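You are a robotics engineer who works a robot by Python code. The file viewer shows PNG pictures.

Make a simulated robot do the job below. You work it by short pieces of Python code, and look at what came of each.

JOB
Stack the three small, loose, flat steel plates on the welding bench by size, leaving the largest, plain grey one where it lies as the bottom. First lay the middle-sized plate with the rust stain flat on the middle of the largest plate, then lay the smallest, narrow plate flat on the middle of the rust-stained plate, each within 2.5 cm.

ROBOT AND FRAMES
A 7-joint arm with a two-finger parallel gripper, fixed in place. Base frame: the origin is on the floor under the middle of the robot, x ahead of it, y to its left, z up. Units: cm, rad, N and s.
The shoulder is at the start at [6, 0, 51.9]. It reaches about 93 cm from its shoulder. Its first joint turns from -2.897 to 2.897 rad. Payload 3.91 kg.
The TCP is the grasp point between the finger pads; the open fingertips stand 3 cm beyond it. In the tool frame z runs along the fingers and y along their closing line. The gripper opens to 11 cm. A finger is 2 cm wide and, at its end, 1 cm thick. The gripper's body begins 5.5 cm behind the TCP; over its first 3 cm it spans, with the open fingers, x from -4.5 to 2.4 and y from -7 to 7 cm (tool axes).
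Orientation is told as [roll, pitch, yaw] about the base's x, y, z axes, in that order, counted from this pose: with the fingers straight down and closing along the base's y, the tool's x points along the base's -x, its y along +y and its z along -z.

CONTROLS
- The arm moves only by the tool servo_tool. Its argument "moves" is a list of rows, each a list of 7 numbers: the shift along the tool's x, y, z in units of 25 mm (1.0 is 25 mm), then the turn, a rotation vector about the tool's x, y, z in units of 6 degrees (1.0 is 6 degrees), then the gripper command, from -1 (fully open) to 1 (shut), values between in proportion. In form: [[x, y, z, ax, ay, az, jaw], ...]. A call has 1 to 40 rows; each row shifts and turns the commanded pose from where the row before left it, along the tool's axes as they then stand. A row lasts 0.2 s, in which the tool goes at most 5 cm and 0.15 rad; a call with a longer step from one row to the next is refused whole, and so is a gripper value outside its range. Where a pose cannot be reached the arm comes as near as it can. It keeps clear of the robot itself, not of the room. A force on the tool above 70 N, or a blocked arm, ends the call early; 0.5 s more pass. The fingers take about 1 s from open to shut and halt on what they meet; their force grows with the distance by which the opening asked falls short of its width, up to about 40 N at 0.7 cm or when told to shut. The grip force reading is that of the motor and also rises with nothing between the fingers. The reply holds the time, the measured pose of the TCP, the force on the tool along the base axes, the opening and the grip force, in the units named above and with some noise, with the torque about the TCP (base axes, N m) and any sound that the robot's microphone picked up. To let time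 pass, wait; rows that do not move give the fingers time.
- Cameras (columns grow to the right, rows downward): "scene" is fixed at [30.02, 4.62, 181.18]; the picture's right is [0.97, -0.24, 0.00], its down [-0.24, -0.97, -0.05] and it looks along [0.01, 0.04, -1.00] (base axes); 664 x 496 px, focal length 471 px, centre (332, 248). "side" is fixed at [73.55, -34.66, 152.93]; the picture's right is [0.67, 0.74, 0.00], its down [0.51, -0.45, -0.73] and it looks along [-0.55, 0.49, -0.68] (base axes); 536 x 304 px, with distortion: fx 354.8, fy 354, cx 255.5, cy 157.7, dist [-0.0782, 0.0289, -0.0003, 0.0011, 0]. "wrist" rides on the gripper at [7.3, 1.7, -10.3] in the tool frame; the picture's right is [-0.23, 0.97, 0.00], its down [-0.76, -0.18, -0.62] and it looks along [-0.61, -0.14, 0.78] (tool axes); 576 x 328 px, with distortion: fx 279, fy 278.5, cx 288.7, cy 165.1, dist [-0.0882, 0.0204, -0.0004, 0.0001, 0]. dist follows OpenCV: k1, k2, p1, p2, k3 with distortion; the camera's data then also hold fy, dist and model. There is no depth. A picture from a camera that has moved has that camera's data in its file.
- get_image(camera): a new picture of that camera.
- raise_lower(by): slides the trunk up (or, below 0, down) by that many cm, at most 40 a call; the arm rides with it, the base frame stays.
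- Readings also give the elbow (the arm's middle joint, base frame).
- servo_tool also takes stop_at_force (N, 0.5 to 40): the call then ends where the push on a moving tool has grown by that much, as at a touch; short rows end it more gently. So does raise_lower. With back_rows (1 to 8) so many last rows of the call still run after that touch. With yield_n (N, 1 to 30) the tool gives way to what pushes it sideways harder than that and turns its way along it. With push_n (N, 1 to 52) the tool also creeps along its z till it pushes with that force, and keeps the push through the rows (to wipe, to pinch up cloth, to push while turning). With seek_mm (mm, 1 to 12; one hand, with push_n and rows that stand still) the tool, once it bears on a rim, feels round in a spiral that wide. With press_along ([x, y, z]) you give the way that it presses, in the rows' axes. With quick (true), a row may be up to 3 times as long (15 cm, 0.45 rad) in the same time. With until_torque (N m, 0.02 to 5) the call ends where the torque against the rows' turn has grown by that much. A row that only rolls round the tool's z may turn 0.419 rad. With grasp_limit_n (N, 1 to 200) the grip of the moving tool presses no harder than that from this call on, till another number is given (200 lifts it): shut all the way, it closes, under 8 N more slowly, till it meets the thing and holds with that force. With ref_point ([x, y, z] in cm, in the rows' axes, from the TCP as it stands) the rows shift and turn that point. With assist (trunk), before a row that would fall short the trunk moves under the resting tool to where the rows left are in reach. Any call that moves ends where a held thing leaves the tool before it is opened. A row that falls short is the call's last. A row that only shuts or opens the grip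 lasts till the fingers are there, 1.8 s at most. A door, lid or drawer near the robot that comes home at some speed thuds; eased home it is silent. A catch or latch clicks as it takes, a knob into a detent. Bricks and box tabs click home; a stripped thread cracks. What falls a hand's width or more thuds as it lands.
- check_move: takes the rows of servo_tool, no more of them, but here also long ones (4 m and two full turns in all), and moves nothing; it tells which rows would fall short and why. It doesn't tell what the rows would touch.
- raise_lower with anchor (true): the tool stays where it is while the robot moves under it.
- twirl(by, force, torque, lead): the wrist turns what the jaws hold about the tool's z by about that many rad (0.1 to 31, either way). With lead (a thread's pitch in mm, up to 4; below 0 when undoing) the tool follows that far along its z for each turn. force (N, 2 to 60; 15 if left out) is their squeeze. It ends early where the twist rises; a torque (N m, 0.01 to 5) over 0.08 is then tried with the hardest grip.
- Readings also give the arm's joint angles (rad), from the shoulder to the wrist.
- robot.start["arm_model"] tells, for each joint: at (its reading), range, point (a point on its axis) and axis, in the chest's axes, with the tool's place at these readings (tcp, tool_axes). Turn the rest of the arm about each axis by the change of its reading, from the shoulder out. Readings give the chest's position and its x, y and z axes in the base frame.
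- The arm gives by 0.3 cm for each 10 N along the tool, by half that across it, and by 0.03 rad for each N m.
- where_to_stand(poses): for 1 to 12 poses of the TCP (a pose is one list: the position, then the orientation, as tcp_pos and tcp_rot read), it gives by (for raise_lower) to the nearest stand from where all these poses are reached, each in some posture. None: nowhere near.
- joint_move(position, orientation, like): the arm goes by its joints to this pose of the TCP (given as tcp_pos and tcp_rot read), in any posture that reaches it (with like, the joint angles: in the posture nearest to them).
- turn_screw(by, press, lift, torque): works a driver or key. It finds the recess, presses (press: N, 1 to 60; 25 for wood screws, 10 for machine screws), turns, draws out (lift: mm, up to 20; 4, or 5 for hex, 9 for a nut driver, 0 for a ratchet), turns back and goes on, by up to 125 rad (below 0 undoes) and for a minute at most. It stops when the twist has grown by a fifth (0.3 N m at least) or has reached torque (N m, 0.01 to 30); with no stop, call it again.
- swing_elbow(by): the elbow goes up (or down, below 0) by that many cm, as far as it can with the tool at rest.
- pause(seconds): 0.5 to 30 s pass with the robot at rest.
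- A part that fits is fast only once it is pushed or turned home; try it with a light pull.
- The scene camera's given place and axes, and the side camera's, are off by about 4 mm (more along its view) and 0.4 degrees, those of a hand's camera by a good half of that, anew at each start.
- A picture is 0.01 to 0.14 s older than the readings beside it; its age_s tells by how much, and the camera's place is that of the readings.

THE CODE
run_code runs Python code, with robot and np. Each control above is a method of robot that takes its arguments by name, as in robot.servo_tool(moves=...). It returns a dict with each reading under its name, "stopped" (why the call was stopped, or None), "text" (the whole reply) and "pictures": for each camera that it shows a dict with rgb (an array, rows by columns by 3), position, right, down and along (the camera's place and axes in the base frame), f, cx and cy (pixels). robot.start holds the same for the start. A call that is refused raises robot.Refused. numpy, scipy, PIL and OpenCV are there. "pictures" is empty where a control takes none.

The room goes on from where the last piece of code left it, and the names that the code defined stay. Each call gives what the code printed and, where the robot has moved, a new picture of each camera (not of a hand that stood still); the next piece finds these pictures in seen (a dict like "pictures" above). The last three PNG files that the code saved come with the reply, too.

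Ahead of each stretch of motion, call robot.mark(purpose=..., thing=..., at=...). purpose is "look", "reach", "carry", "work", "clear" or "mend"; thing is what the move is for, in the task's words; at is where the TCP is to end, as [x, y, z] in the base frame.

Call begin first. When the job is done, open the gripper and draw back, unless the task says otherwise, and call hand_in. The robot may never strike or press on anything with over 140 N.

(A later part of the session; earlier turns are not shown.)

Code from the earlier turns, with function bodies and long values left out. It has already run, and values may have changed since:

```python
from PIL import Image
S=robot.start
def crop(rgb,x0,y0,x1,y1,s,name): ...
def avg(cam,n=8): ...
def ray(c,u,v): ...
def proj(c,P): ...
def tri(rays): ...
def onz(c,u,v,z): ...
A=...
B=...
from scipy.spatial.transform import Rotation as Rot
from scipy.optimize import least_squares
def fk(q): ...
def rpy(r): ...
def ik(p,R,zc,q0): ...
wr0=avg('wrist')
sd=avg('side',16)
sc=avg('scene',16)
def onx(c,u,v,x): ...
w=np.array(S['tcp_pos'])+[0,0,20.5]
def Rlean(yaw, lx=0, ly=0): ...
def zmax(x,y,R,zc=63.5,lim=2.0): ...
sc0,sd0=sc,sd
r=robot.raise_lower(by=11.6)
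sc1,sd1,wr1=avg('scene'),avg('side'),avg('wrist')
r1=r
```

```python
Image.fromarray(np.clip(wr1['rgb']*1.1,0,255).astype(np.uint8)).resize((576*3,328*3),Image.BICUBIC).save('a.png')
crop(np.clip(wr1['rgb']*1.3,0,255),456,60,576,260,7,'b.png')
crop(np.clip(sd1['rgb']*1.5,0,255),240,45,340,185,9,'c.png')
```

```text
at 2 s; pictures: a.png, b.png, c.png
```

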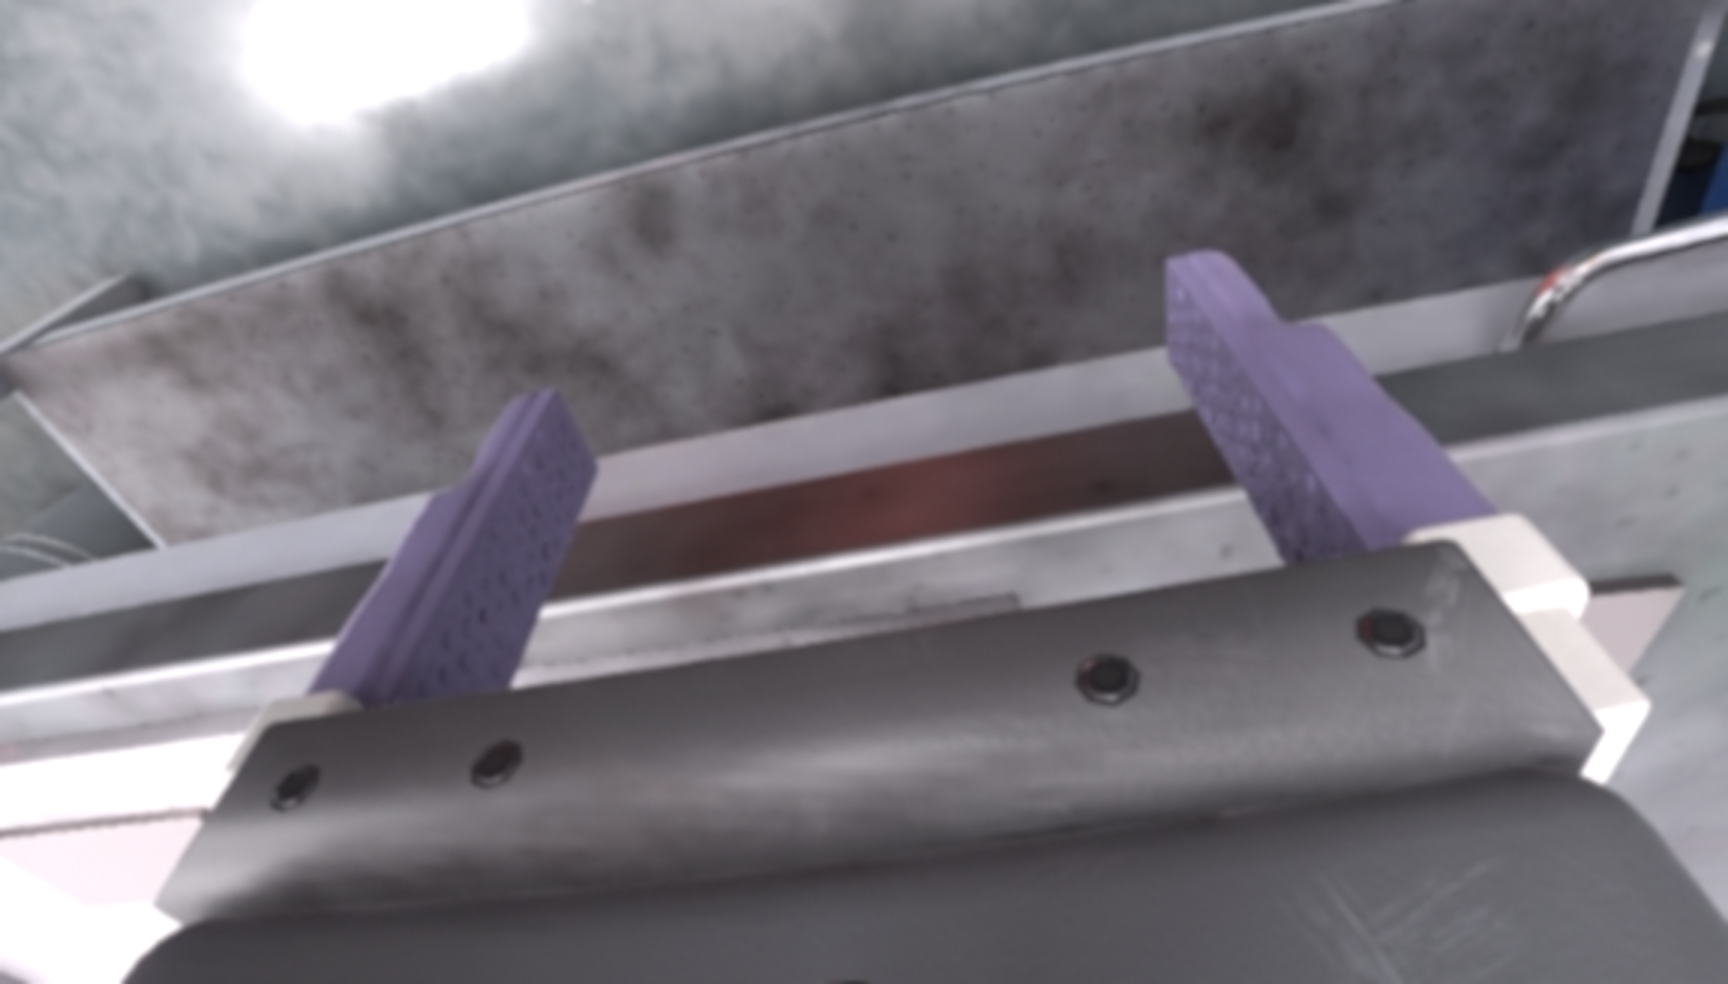

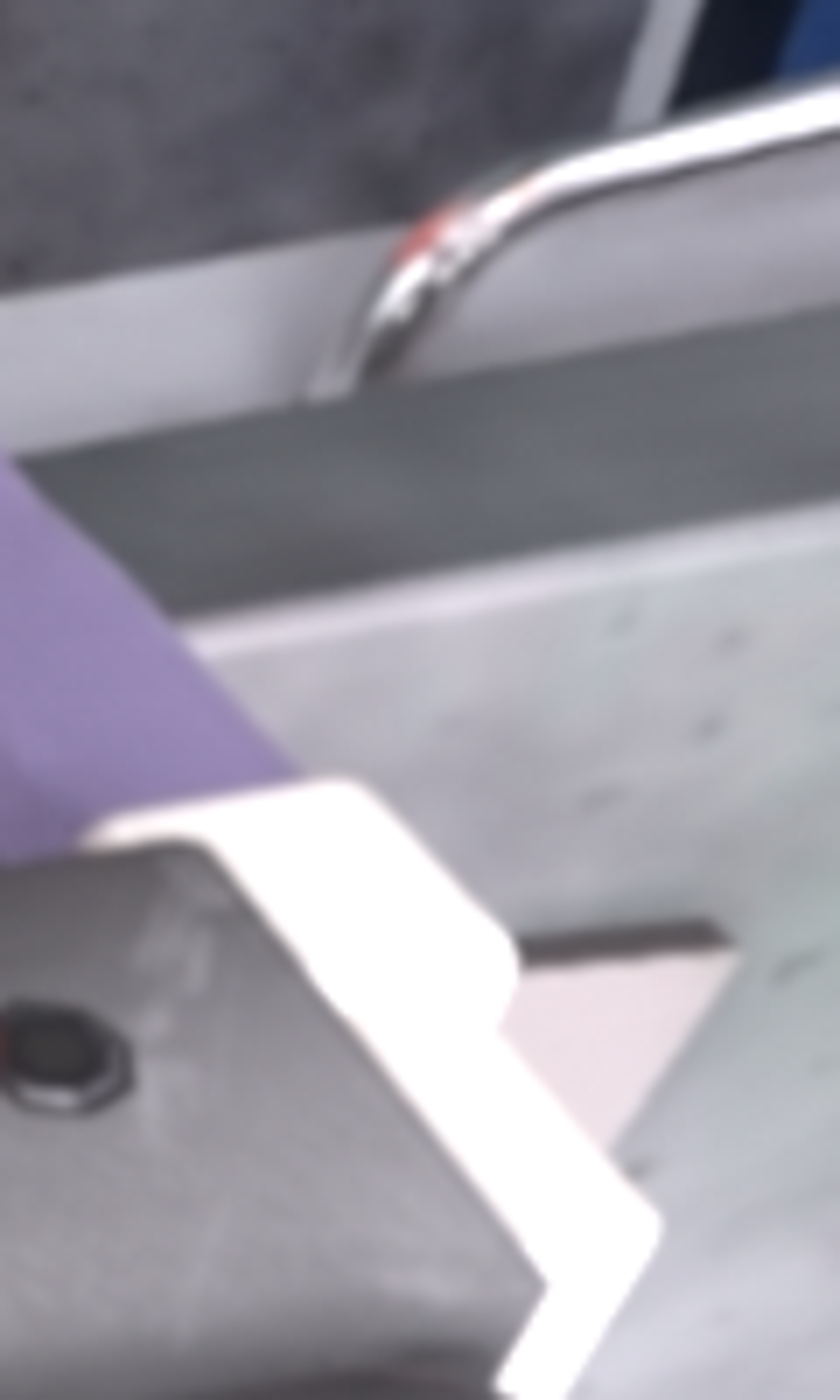

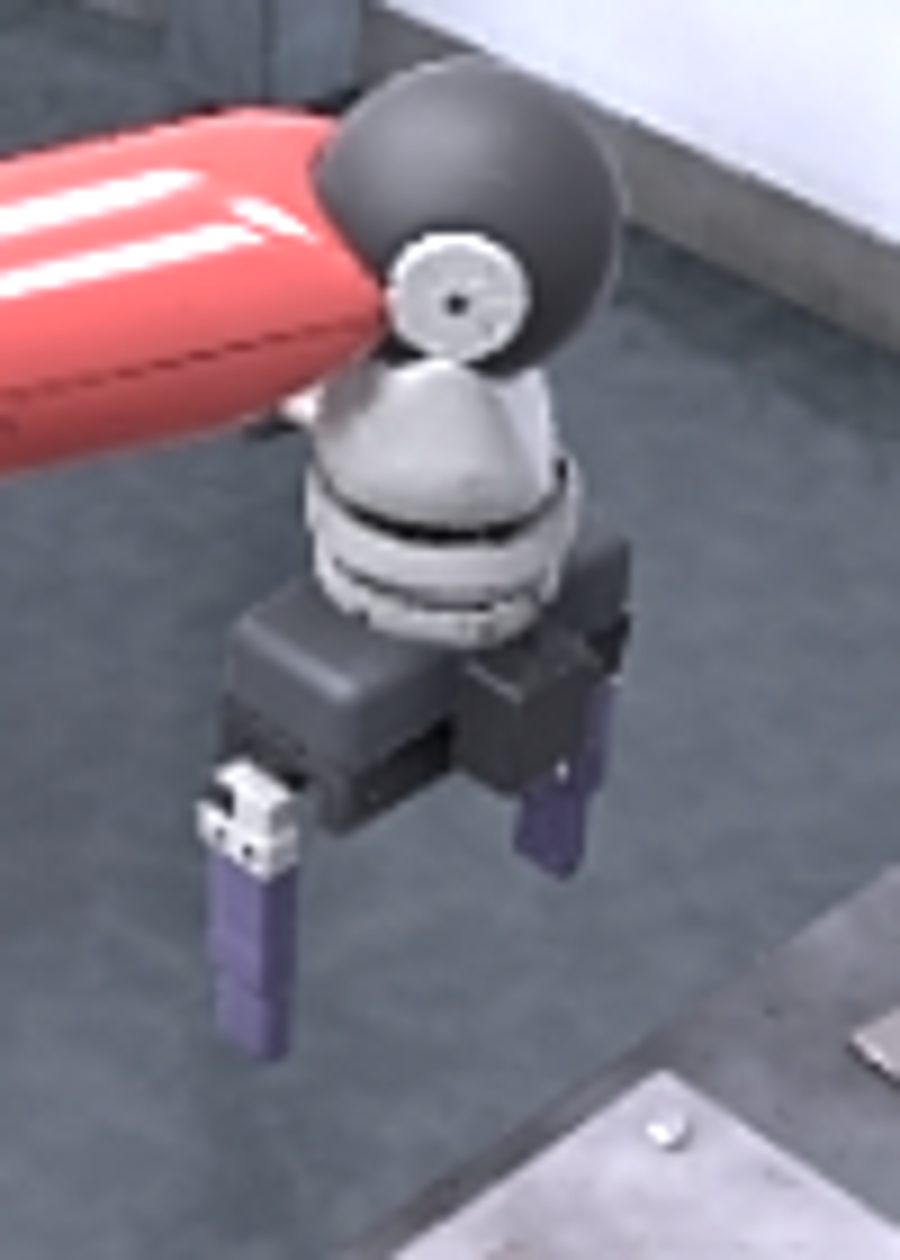

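```python
def adj(c,d):
    c2=dict(c);M=np.array([c['right'],c['down'],c['along']],float).T
    U,_,Vt=np.linalg.svd(M);M=U@Vt
    M2=M@Rot.from_rotvec(d[3:6]).as_matrix()
    c2['position']=np.array(c['position'])+M@d[:3];c2['right'],c2['down'],c2['along']=M2.T
    return c2
def rect(cx,cy,z,a,w,l):
    c,s=np.cos(a),np.sin(a)
    return np.array([[cx+c*x-s*y,cy+s*x+c*y,z] for x,y in ((-w/2,l/2),(w/2,l/2),(w/2,-l/2),(-w/2,-l/2))])
crop(np.clip(sc1['rgb']*1.6,0,255),255,140,335,220,10,'a.png')
crop(np.clip(sc0['rgb']*1.6,0,255),260,155,340,235,10,'b.png')
T0=np.array(S['tcp_pos']);T1=np.array(r1['tcp_pos'])
def unpack(x): return x[0:6],x[6:12],x[12:18],{'rust':x[18:24],'big':x[24:30],'small':x[30:36]},x[36:39]
extra=[]
def res(x):
    dsc,dsd,dw,pl,sh=unpack(x)
    a,b,w=adj(sc1,dsc),adj(sd1,dsd),adj(wr1,dw)
    o=[dsc/np.r_[.3,.3,.6,[.005]*3],dsd/np.r_[.3,.3,.6,[.005]*3],dw/np.r_[.2,.2,.3,[.003]*3]]
    for k in pl:
        C=rect(*pl[k])
        o.append((proj(a,C)-(np.array(A[k])/4+[299.5,59.5])).ravel()/.4)
        o.append((proj(b,C)-(np.array(B[k])/6+[179.5,119.5])).ravel()/.5)
    o.append((proj(a,sh)-(np.array(A['sheet'])/4+[299.5,59.5])).ravel()/.4)
    o.append((proj(b,sh)-(np.array(B['sheet'])/6+[179.5,119.5])).ravel()/.5)
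    o.append((proj(w,rect(*pl['rust'])[0])-[455.5+738/7,59.5+946/7]).ravel()/.7)
    o.append((proj(w,T1+np.array([[-1,5.5,-3],[1,5.5,-3],[-1,-5.5,-3],[1,-5.5,-3]]))-(np.array([(1166,260),(1168,360),(555,388),(598,468)])/3-.5)).ravel()/1.5)
    o.append((proj(b,T1+np.array([[1,5.5,-3],[-1,5.5,-3],[0,0,20.5]]))-(np.array([(565,884),(513,842),(468,218)])/9+[239.5,44.5])).ravel()/.6)
    o.append((proj(a,[T0+[0,0,20.5],T1+[0,0,20.5]])-(np.array([(301.5,194.5),(295,181)])-.5)).ravel()/1.)
    Cb=rect(*pl['big']);o.append(np.array([onz(w,u/3-.5,v/3-.5,Cb[0,2])[0]-Cb[3,0] for u,v in ((5,838),(195,816))])/.1)
    for f in extra:o.append(f(dsc,dsd,dw,pl,sh))
    return np.concatenate(o)
x0=np.r_[np.zeros(18),42.6,30.7,90.5,-.1,8,12,43.3,4.8,91.5,0,11,13,41.3,-12.1,91.5,0,5,10,35.8,19.7,91]
def solve():
    global X
    s=least_squares(res,x0,x_scale='jac');X=s.x;sg=np.sqrt(np.diag(np.linalg.inv(s.jac.T@s.jac)))
    print('cost',s.cost,len(s.fun))
    u=unpack(X);v=unpack(sg)
    for i in range(3):print(u[i][:3],np.degrees(u[i][3:]))
    for k in u[3]:print(k,u[3][k],round(np.degrees(u[3][k][3]),2),v[3][k])
    print('sheet',u[4]);return s
s=solve();print(s.fun)
w=adj(wr1,X[12:18]);C=rect(*X[18:24])
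print(onx(w,455.5+706/7,59.5+918/7,C[0,0]),C[0])
print(onx(w,1015/3-.5,595/3-.5,X[36]),onx(w,1022/3-.5,607/3-.5,X[36]))
```

```text
cost 13.5293079126836 92
[-0.1   0.05  0.02] [-0.31 -0.25 -0.22]
[ 0.15 -0.14 -0.1 ] [-0.09  0.2  -0.06]
[ 0.24 -0.11  0.04] [0.05 0.13 0.17]
rust [42.42 30.91 90.39 -0.1   7.86 11.91] -5.78 [0.11 0.1  0.12 0.01 0.07 0.09]
big [43.11  4.89 91.91  0.   10.86 12.9 ] 0.04 [0.11 0.11 0.11 0.   0.08 0.09]
small [ 41.13 -12.09  91.75  -0.     4.94   9.92] -0.12 [0.14 0.17 0.19 0.01 0.07 0.08]
sheet [35.58 19.72 91.12]
[-0.35  0.16  0.04 -1.1  -0.87 -0.78  0.51 -0.46 -0.17 -0.32  0.69 -0.2   1.21 -0.56  0.12  0.27  0.77  0.97 -0.2   0.48 -0.62 -0.02 -0.12  0.67
 -0.22 -0.62  0.19 -0.09  0.32  0.05  0.52  1.13  0.14 -0.1   0.28  0.04  0.18 -0.07  0.22  0.55  0.17 -0.27 -0.4   1.48  0.62 -1.26  0.47 -0.76
 -0.62 -0.32  0.13  0.58 -0.71 -0.12 -0.09 -0.16  0.48  0.02  0.85 -0.38  0.02  0.77 -0.01  0.62 -0.32 -1.05  0.32 -0.51 -0.99  0.07  0.14  0.42
 -0.13 -0.64 -0.07 -0.    0.17 -0.18  0.53  0.79 -0.45 -0.89  0.06  0.94 -0.4  -0.12 -0.   -0.99  0.14 -0.12  0.43  0.1 ]
[39.11 37.21 89.89] [39.11 37.23 90.39]
[35.58 19.86 89.91] [35.58 19.97 90.35]
at 2 s; pictures: a.png, b.png
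```

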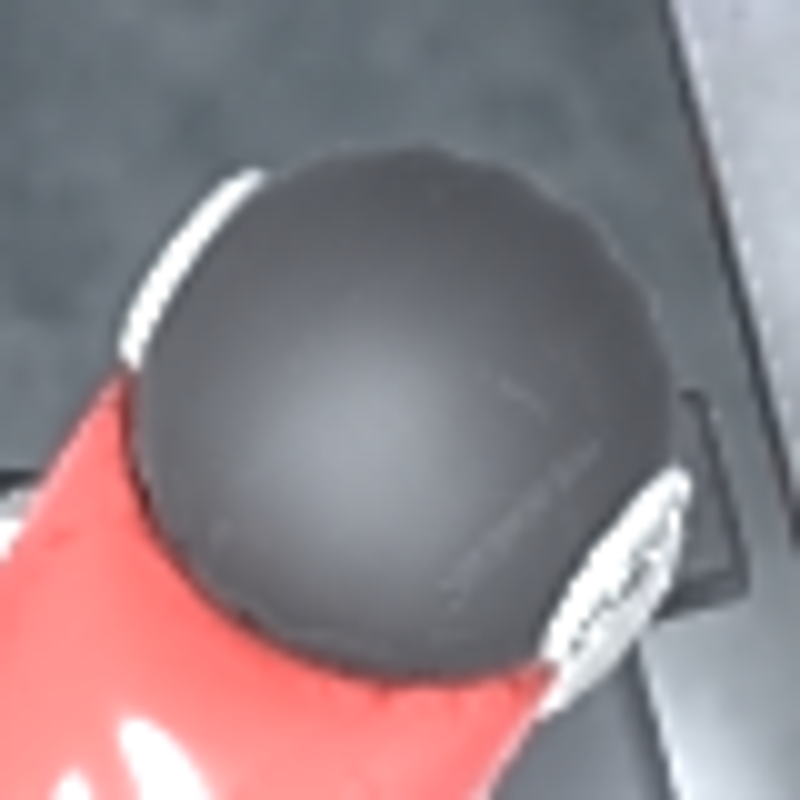

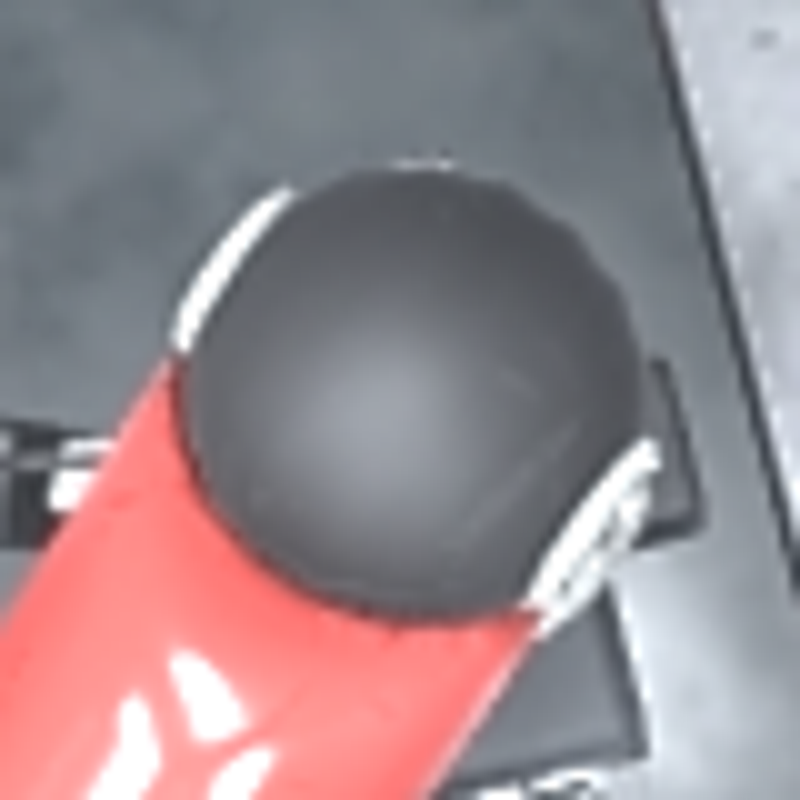

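```python
from scipy.interpolate import PchipInterpolator, CubicSpline
def pose(r): return np.array(r['tcp_pos'],float),rpy(r['tcp_rot'])
def jaw(wd): return float(np.clip(1-2*wd/11,-1,1))
def rows_from(p,R,poses,jaws):
    out=[]
    for (p2,R2),j in zip(poses,np.broadcast_to(jaws,len(poses))):
        out.append([*(R.T@(p2-p)/2.5),*(np.degrees(Rot.from_matrix(R.T@R2).as_rotvec())/6),j]);p,R=p2,R2
    return [[float(a) for a in o] for o in out]
def ease(n):
    t=np.arange(1,n+1)/n;return t*t*(3-2*t)
def path(p,R,pts,R2,n,prof=None):
    Q=np.array([p]+list(pts),float);d=np.r_[0,np.cumsum(np.linalg.norm(np.diff(Q,axis=0),axis=1))];d/=d[-1]
    f=PchipInterpolator(d,Q);rv=Rot.from_matrix(R2@R.T).as_rotvec()
    return [(f(s),Rot.from_rotvec(rv*s).as_matrix()@R) for s in (ease(n) if prof is None else prof)]
p,R=pose(r1);Rr=Rlean(84.2)
ps=path(p,R,[[33,21.6,96.6],[38,24.6,96.2],[42.0,26.9,94.9]],Rr,16)
ps2=path(*ps[-1],[[42.42,30.91,92.9]],Rr,6)
for pp,RR in ps+ps2: print(pp,pp+RR@[0,-6,3],pp+RR@[0,6,3],ik(pp,RR,63.5,[-.5,.2,0,1,0,1.9,-.7])[0][5].round(3))
print(robot.check_move(moves=rows_from(p,R,ps+ps2,-1))['text'])
for z in (93.3,93.6,93.9,94.2,94.6):
    print(z,robot.check_move(moves=rows_from(p,R,ps+ps2+[(np.array([42.42,30.91,z]),Rr)],-1))['text'])
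```

```text
[27.61 17.87 94.73] [27.72 11.87 91.73] [27.51 23.87 91.73] 1.883
[28.03 18.19 94.99] [28.42 12.2  91.99] [27.65 24.18 91.99] 1.89
[28.7  18.67 95.36] [29.52 12.73 92.36] [27.89 24.62 92.36] 1.899
[29.58 19.3  95.79] [30.95 13.46 92.79] [28.21 25.14 92.79] 1.911
[30.63 20.03 96.2 ] [32.65 14.38 93.2 ] [28.63 25.68 93.2 ] 1.924
[31.83 20.84 96.5 ] [34.53 15.48 93.5 ] [29.14 26.2  93.5 ] 1.936
[33.13 21.69 96.6 ] [36.52 16.73 93.6 ] [29.76 26.64 93.6 ] 1.943
[34.52 22.55 96.55] [38.55 18.1  93.55] [30.5  27.   93.55] 1.949
[35.95 23.4  96.44] [40.54 19.54 93.44] [31.35 27.26 93.44] 1.955
[37.32 24.2  96.29] [42.39 20.99 93.29] [32.26 27.42 93.29] 1.963
[38.59 24.94 96.1 ] [44.01 22.38 93.1 ] [33.17 27.51 93.1 ] 1.971
[39.71 25.59 95.8 ] [45.38 23.65 92.8 ] [34.03 27.54 92.8 ] 1.975
[40.65 26.13 95.47] [46.48 24.73 92.47] [34.82 27.54 92.46] 1.977
[41.37 26.55 95.17] [47.29 25.56 92.17] [35.45 27.53 92.17] 1.978
[41.84 26.81 94.97] [47.79 26.1  91.97] [35.88 27.51 91.97] 1.978
[42.  26.9 94.9] [47.97 26.29 91.9 ] [36.03 27.51 91.9 ] 1.978
[42.03 27.2  94.75] [48.   26.59 91.75] [36.06 27.8  91.75] 1.976
[42.11 27.94 94.38] [48.08 27.33 91.38] [36.14 28.55 91.38] 1.969
[42.21 28.91 93.9 ] [48.18 28.3  90.9 ] [36.24 29.51 90.9 ] 1.962
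[42.31 29.87 93.42] [48.28 29.26 90.42] [36.34 30.48 90.42] 1.955
[42.39 30.61 93.05] [48.36 30.01 90.05] [36.42 31.22 90.05] 1.95
[42.42 30.91 92.9 ] [48.39 30.3  89.9 ] [36.45 31.52 89.9 ] 1.948
every row is in reach
93.3 every row is in reach
93.6 every row is in reach
93.9 every row is in reach
94.2 every row is in reach
94.6 would fall short: row 23 (row 23: joint 6 at its end (1 is at the shoulder); short by 0.3 cm and 0.0 rad; no clear posture reaches the last pose from here; it does with the tool turned by [0.262, -0.035, 0.0] rad about the base axes; with assist the robot looks for a place from which the rows are in reach)
at 2 s; pictures: scene, wrist, side
```

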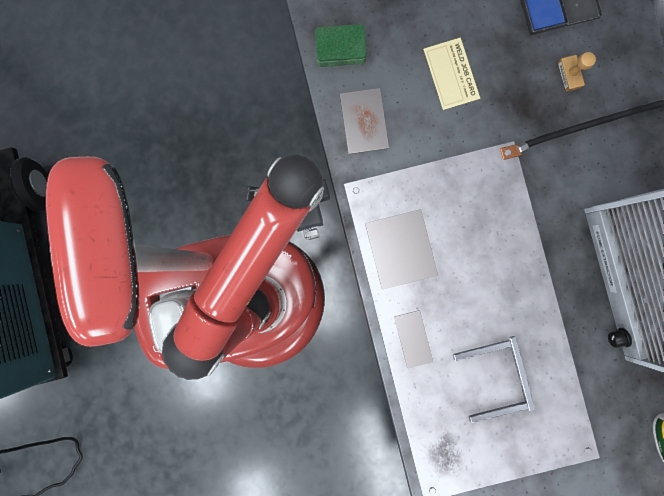

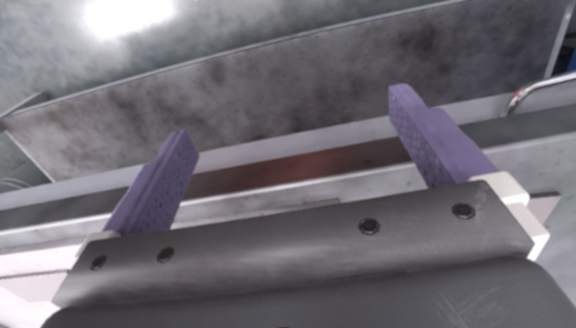

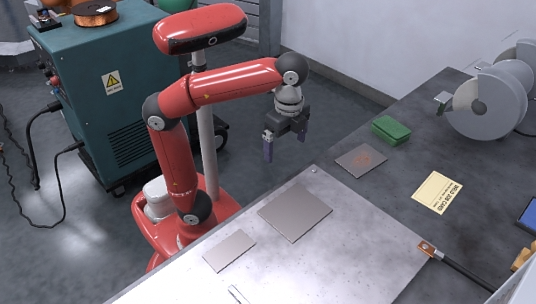

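```python
ps=path(p,R,[[33,21.8,96.6],[38,25.4,96.0],[42.2,28.7,94.4]],Rr,16)
rows=rows_from(p,R,ps,-1)
c=robot.check_move(moves=rows)['text'];print(c)
if 'every row' in c:
    robot.mark(purpose="reach",thing="middle-sized plate with the rust stain",at=[42.4,30.9,93.0])
    r=robot.servo_tool(moves=rows);print(r['text'])
    r2=r;wr2=avg('wrist');sd2=avg('side')
    Image.fromarray(np.clip(wr2['rgb'],0,255).astype(np.uint8)).resize((576*3,328*3),Image.BICUBIC).save('a.png')
```

```text
every row is in reach
clock: 6.3
tcp_pos: [42.19, 28.77, 94.39]
tcp_rot: [0.001, 0.0, 1.467]
force: [-0.2, 0.0, -0.6]
ft_torque: [-0.01, 0.01, -0.04]
width: 10.98
gripper_force: 0.1
joint angles: [-0.686, 0.33, -0.035, 0.827, 0.014, 1.983, -0.808]
elbow: [18.26, 9.96, 97.45]
joints allow a turn about the tool's z of: [3.84, -2.269]
trunk travel left (down, up): [-19.0, 0.0]
chest position: [0.05, 0.16, 63.47]
chest axes: [[1.0, 0.0, -0.0015], [0.0, 1.0, -0.0026], [0.0015, 0.0026, 1.0]]
at 6 s; pictures: scene, wrist, side, a.png
```

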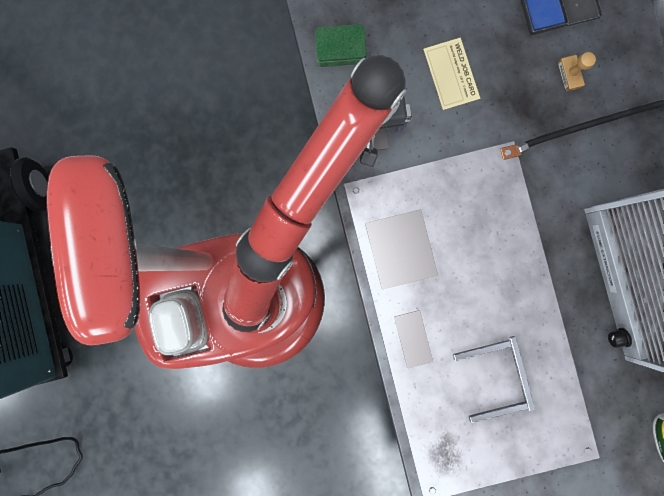

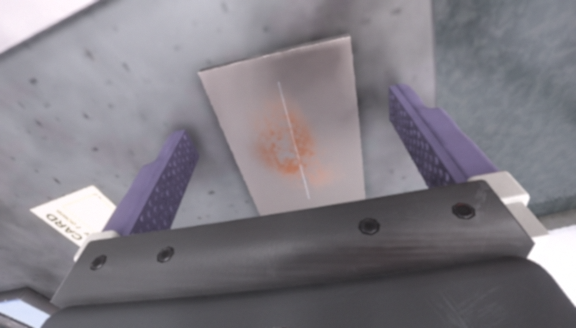

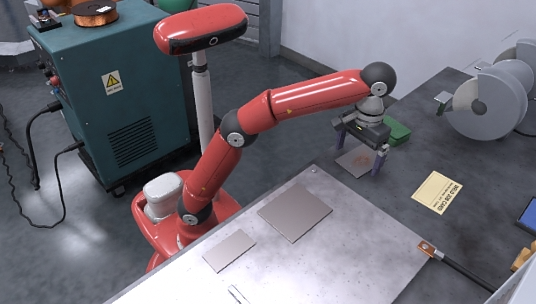

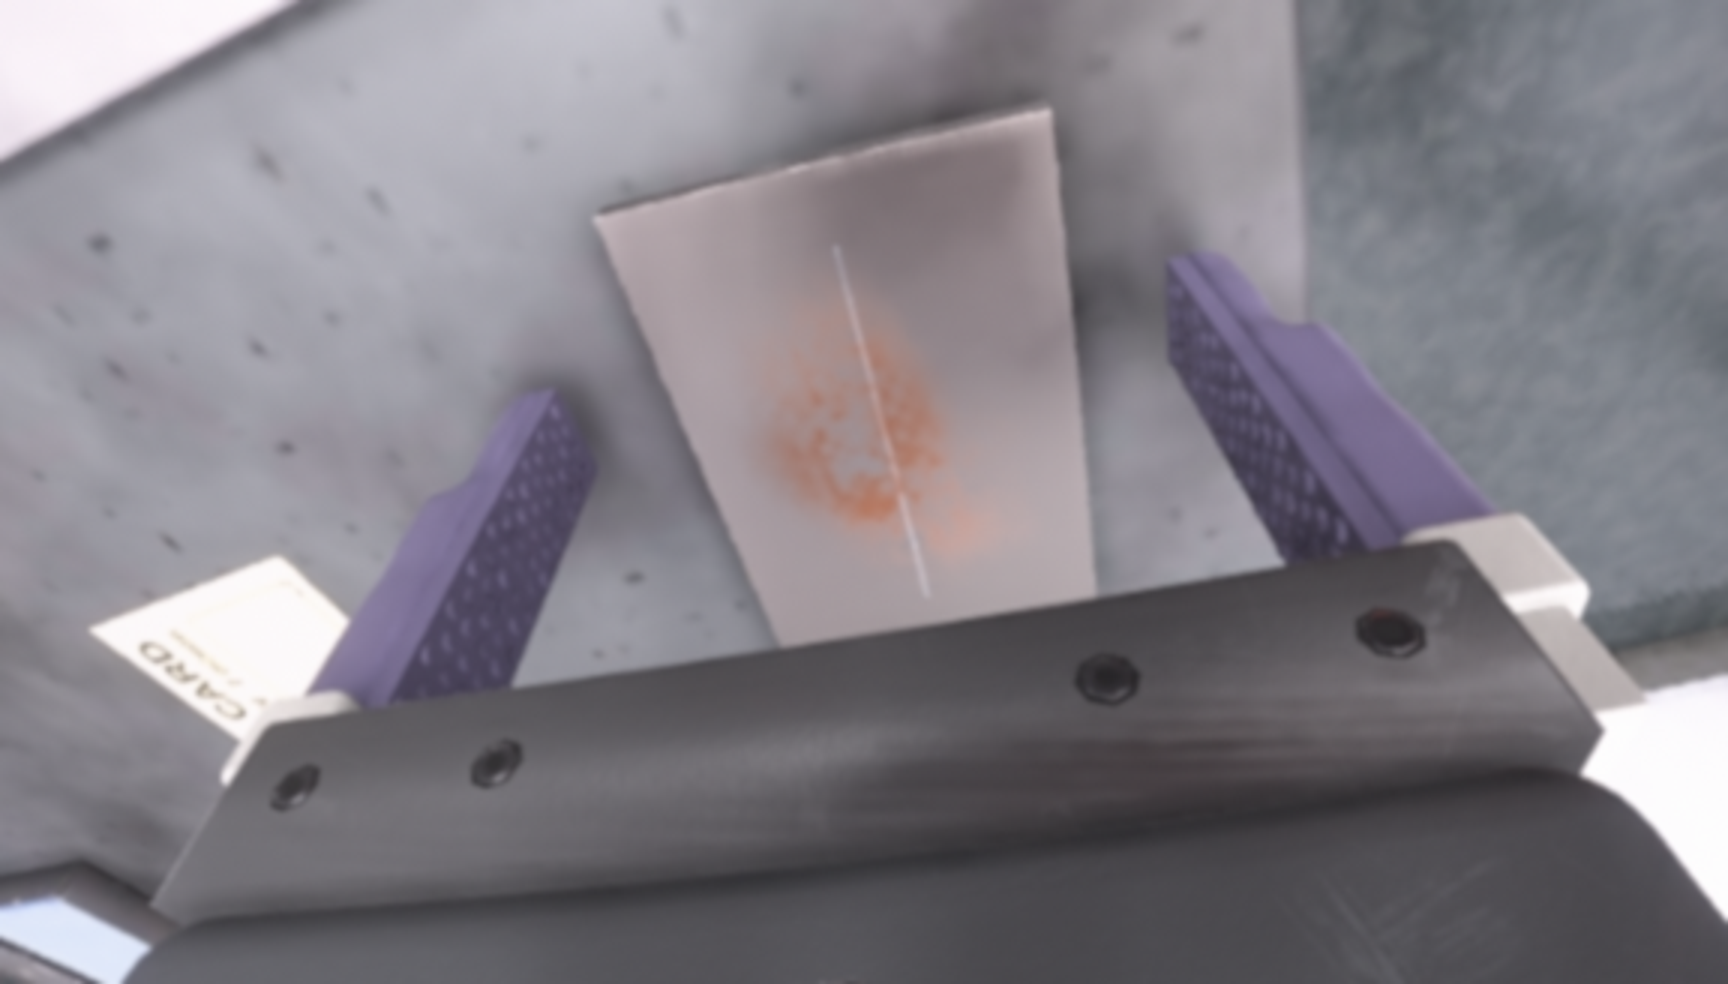

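```python
w=adj(wr2,X[12:18])
for z in (90.3,90.5):
    Q=np.array([onz(w,u/3-.5,v/3-.5,z) for u,v in ((594,217),(1051,107),(778,640),(1096,590),(836,245),(928,597))]);print(Q,np.linalg.norm(Q[0]-Q[1]),Q[4:].mean(0),np.degrees(np.arctan2(*(Q[5]-Q[4])[1::-1])))
def e2(dsc,dsd,dw,pl,sh):
    w=adj(wr2,dw);C=rect(*pl['rust'])
    o=[(proj(w,C[[2,3]])-(np.array([(594,217),(1051,107)])/3-.5)).ravel()/.7]
    a=pl['rust'][3];n=np.array([np.cos(a),np.sin(a),0])
    o.append([(onz(w,778/3-.5,640/3-.5,C[0,2])-C[2])@n/.05,(onz(w,1096/3-.5,590/3-.5,C[0,2])-C[3])@n/.05])
    return np.concatenate(o)
extra.append(e2);s=solve()
```

```text
[[45.6  24.84 90.3 ]
 [37.72 25.69 90.3 ]
 [46.82 35.93 90.3 ]
 [38.92 36.86 90.3 ]
 [41.82 26.75 90.3 ]
 [42.81 35.71 90.3 ]] 7.925669832044014 [42.31 31.23 90.3 ] 83.70401564669633
[[45.52 24.8  90.5 ]
 [37.75 25.63 90.5 ]
 [46.72 35.73 90.5 ]
 [38.92 36.64 90.5 ]
 [41.78 26.68 90.5 ]
 [42.76 35.51 90.5 ]] 7.814365009834273 [42.27 31.1  90.5 ] 83.70401564669633
cost 18.135381793474004 98
[-0.06  0.05  0.25] [-0.24 -0.34 -0.31]
[ 0.21 -0.21  0.28] [-0.08  0.21 -0.16]
[ 0.18 -0.13 -0.06] [0.08 0.28 0.09]
rust [42.28 31.01 90.45 -0.1   7.87 11.8 ] -5.95 [0.05 0.05 0.1  0.   0.05 0.07]
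big [43.01  5.05 91.96  0.   10.82 12.86] 0.13 [0.08 0.09 0.1  0.   0.07 0.08]
small [ 41.07 -11.87  91.77  -0.     4.93   9.88] -0.04 [0.12 0.14 0.18 0.01 0.06 0.07]
sheet [35.48 19.84 91.16]
at 6 s; pictures: none, as the robot has not moved
```

```python
p,R=pose(r2);Rr=Rlean(83.8)
ps=path(p,R,[[42.28,31.08,93.45]],Rr,5,prof=[.15,.42,.7,.9,1])
ps+=[(np.array([42.28,31.08,93.45-.1*i]),Rr) for i in range(1,10)]
jw=[jaw(x) for x in (10.7,10.3,9.9,9.5,9.5)]+[jaw(9.5)]*9
robot.mark(purpose="reach",thing="middle-sized plate with the rust stain",at=[42.3,31.1,93.0])
r=robot.servo_tool(moves=rows_from(p,R,ps,jw),stop_at_force=3);print(r['text']);r3=r
```

```text
clock: 9.6
tcp_pos: [42.24, 30.96, 93.03]
tcp_rot: [-0.001, 0.002, 1.467]
force: [0.9, 0.8, 0.5]
ft_torque: [0.03, 0.02, -0.04]
width: 9.47
gripper_force: 0.1
joint angles: [-0.717, 0.358, -0.023, 0.831, 0.009, 1.951, -0.768]
elbow: [18.63, 10.94, 97.18]
joints allow a turn about the tool's z of: [4.014, -2.269]
trunk travel left (down, up): [-19.0, 0.0]
chest position: [0.05, 0.17, 63.46]
chest axes: [[1.0, 0.0, -0.0016], [0.0, 1.0, -0.0028], [0.0016, 0.0028, 1.0]]
stopped in row 14: the force on the tool changed by as much as was asked; the commanded pose now lies on the row's line, as far along as the tool got
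at 10 s; pictures: scene, wrist, side
```

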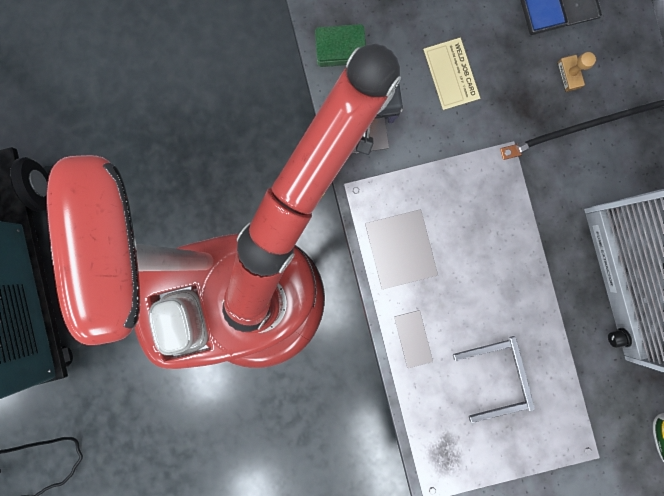

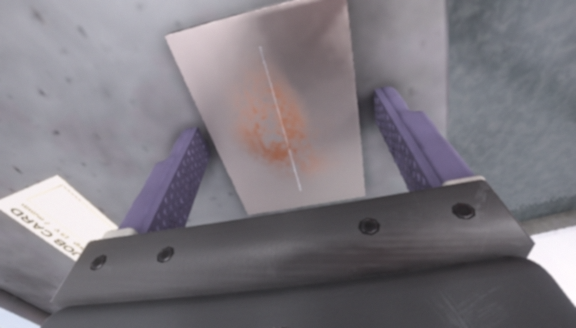

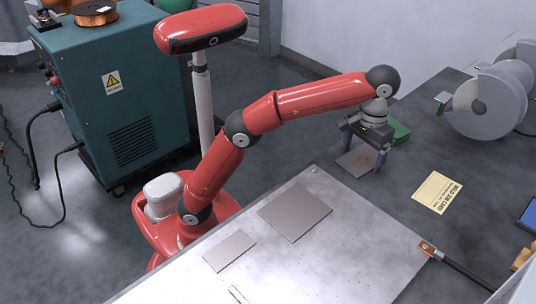

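```python
r=robot.servo_tool(moves=[[0,0,-.02,0,0,0,jaw(8.8)],[0,0,0,0,0,0,1]]);print(r['text']);r4=r
wr4=avg('wrist');Image.fromarray(np.clip(wr4['rgb'],0,255).astype(np.uint8)).resize((576*3,328*3),Image.BICUBIC).save('a.png')
```

```text
clock: 10.9
tcp_pos: [42.29, 30.93, 93.05]
tcp_rot: [0.001, 0.002, 1.466]
force: [0.5, -1.1, 0.4]
ft_torque: [0.17, 0.08, 0.04]
width: 7.97
gripper_force: 40.0
joint angles: [-0.717, 0.361, -0.023, 0.826, 0.007, 1.955, -0.768]
elbow: [18.81, 11.21, 97.21]
joints allow a turn about the tool's z of: [4.014, -2.269]
trunk travel left (down, up): [-19.0, 0.0]
chest position: [0.06, 0.16, 63.47]
chest axes: [[1.0, -0.0001, -0.0017], [0.0001, 1.0, -0.0027], [0.0017, 0.0027, 1.0]]
at 11 s; pictures: scene, wrist, side, a.png
```

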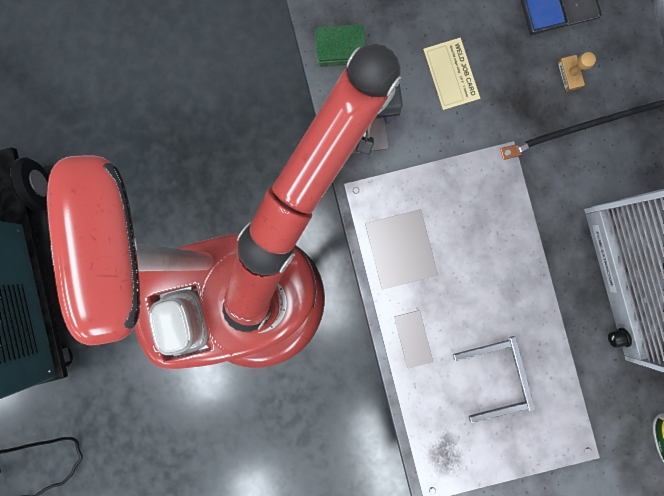

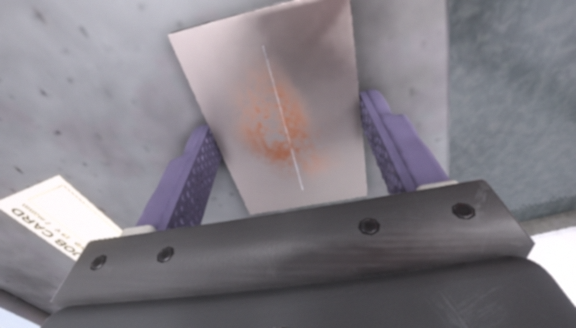

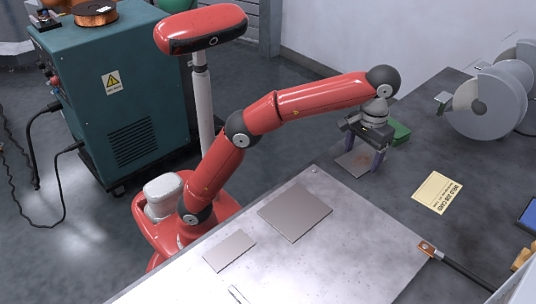

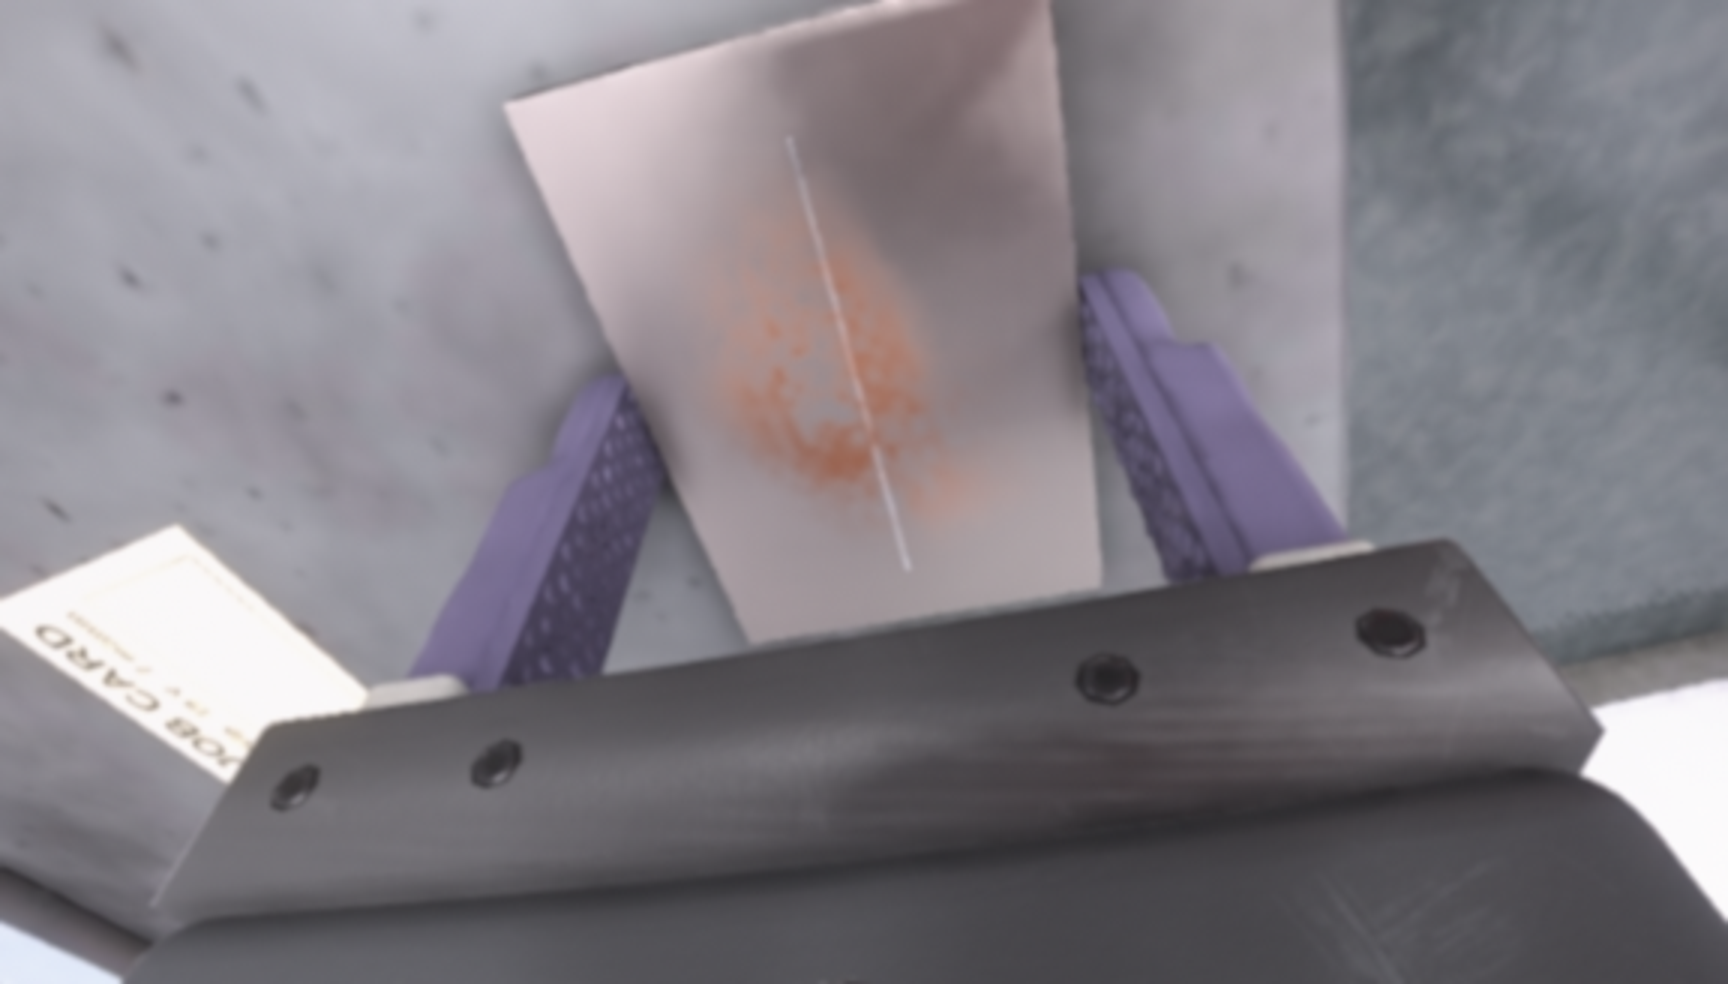

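```python
p,R=pose(r4)
ps=path(p,R,[[42.25,30.65,93.8],[41.95,28.2,94.9]],R,5)
rows=rows_from(p,R,ps,1)
c=robot.check_move(moves=rows)['text'];print(c)
if 'every row' in c:
    robot.mark(purpose="carry",thing="middle-sized plate with the rust stain",at=[43.0,5.0,94.9])
    r=robot.servo_tool(moves=rows);print(r['text']);r5=r
    wr5=avg('wrist');Image.fromarray(np.clip(wr5['rgb'],0,255).astype(np.uint8)).resize((576*3,328*3),Image.BICUBIC).save('a.png')
```

```text
every row is in reach
clock: 12.4
tcp_pos: [41.96, 28.1, 94.89]
tcp_rot: [0.002, 0.004, 1.466]
force: [-0.6, -0.4, -4.5]
ft_torque: [-0.03, -0.02, 0.01]
width: 7.97
gripper_force: 39.9
joint angles: [-0.679, 0.326, -0.028, 0.815, 0.009, 2.002, -0.81]
elbow: [18.14, 9.94, 97.94]
joints allow a turn about the tool's z of: [3.84, -2.269]
trunk travel left (down, up): [-19.0, 0.0]
chest position: [0.07, 0.17, 63.47]
chest axes: [[1.0, 0.0, -0.0019], [0.0, 1.0, -0.0028], [0.0019, 0.0028, 1.0]]
at 12 s; pictures: scene, wrist, side, a.png
```

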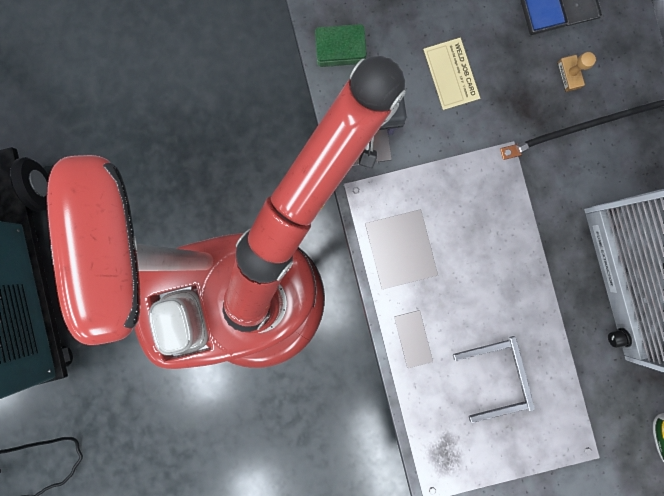

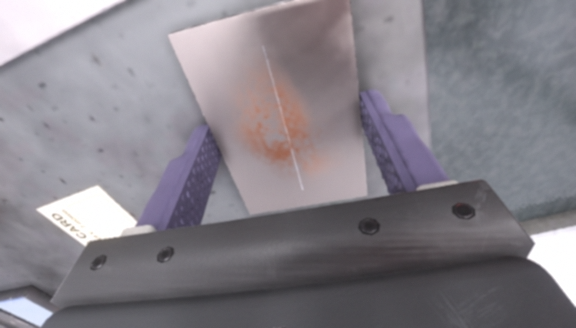

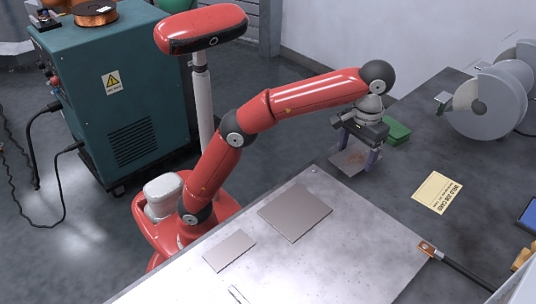

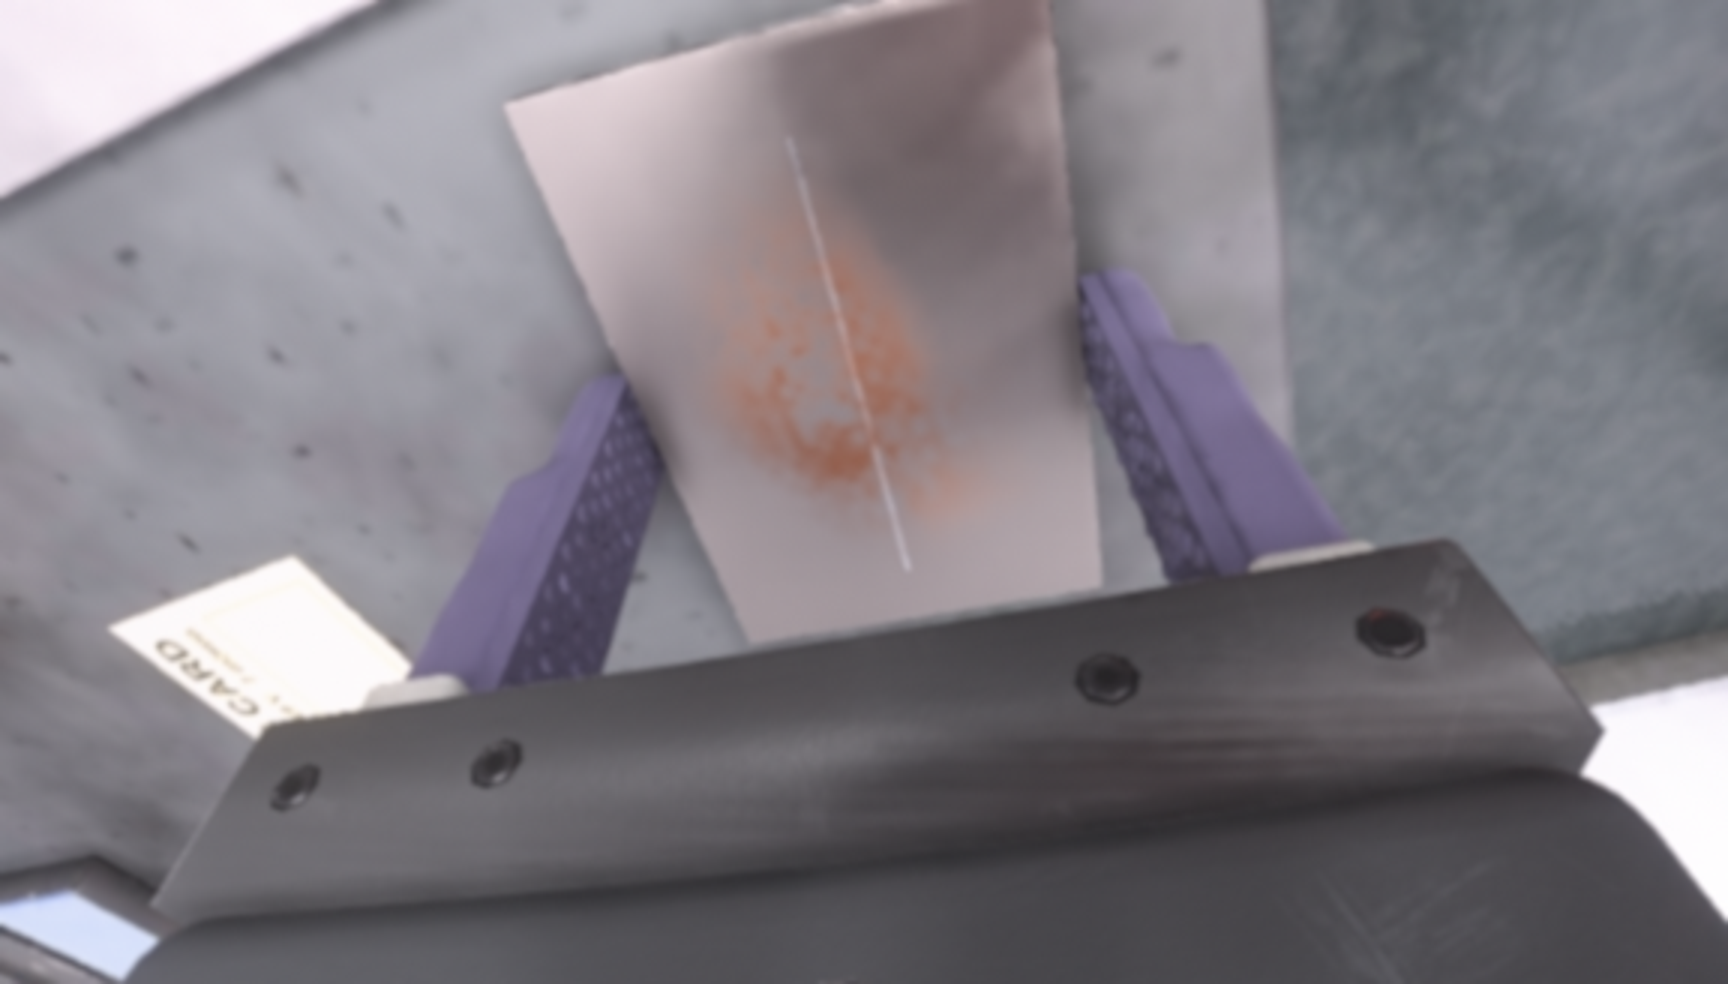

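```python
p,R=pose(r5);Rb=Rlean(90)
ps=path(p,R,[[41.9,25,95.7],[42.2,19,96.6],[42.75,11,96.9],[43.02,4.95,95.8]],Rb,14)
rows=rows_from(p,R,ps,1)
c=robot.check_move(moves=rows)['text'];print(c)
if 'every row' in c:
    robot.mark(purpose="carry",thing="middle-sized plate with the rust stain",at=[43.0,5.0,94.9])
    r=robot.servo_tool(moves=rows);print(r['text']);r6=r
    wr6=avg('wrist');Image.fromarray(np.clip(wr6['rgb'],0,255).astype(np.uint8)).resize((576*3,328*3),Image.BICUBIC).save('a.png')
    sd6=avg('side');crop(sd6['rgb'],230,150,360,260,9,'b.png')
```

```text
every row is in reach
clock: 15.4
tcp_pos: [42.94, 5.02, 95.78]
tcp_rot: [-0.002, -0.004, 1.563]
force: [-0.3, -0.1, -3.6]
ft_torque: [-0.01, -0.01, -0.02]
width: 7.97
gripper_force: 40.0
joint angles: [-0.295, 0.061, -0.183, 1.15, 0.017, 1.927, -1.445]
elbow: [11.92, 1.13, 100.59]
joints allow a turn about the tool's z of: [4.363, -1.571]
trunk travel left (down, up): [-19.0, 0.0]
chest position: [0.09, 0.11, 63.48]
chest axes: [[1.0, 0.0, -0.0016], [0.0, 1.0, -0.0013], [0.0016, 0.0013, 1.0]]
at 15 s; pictures: scene, wrist, side, a.png, b.png
```

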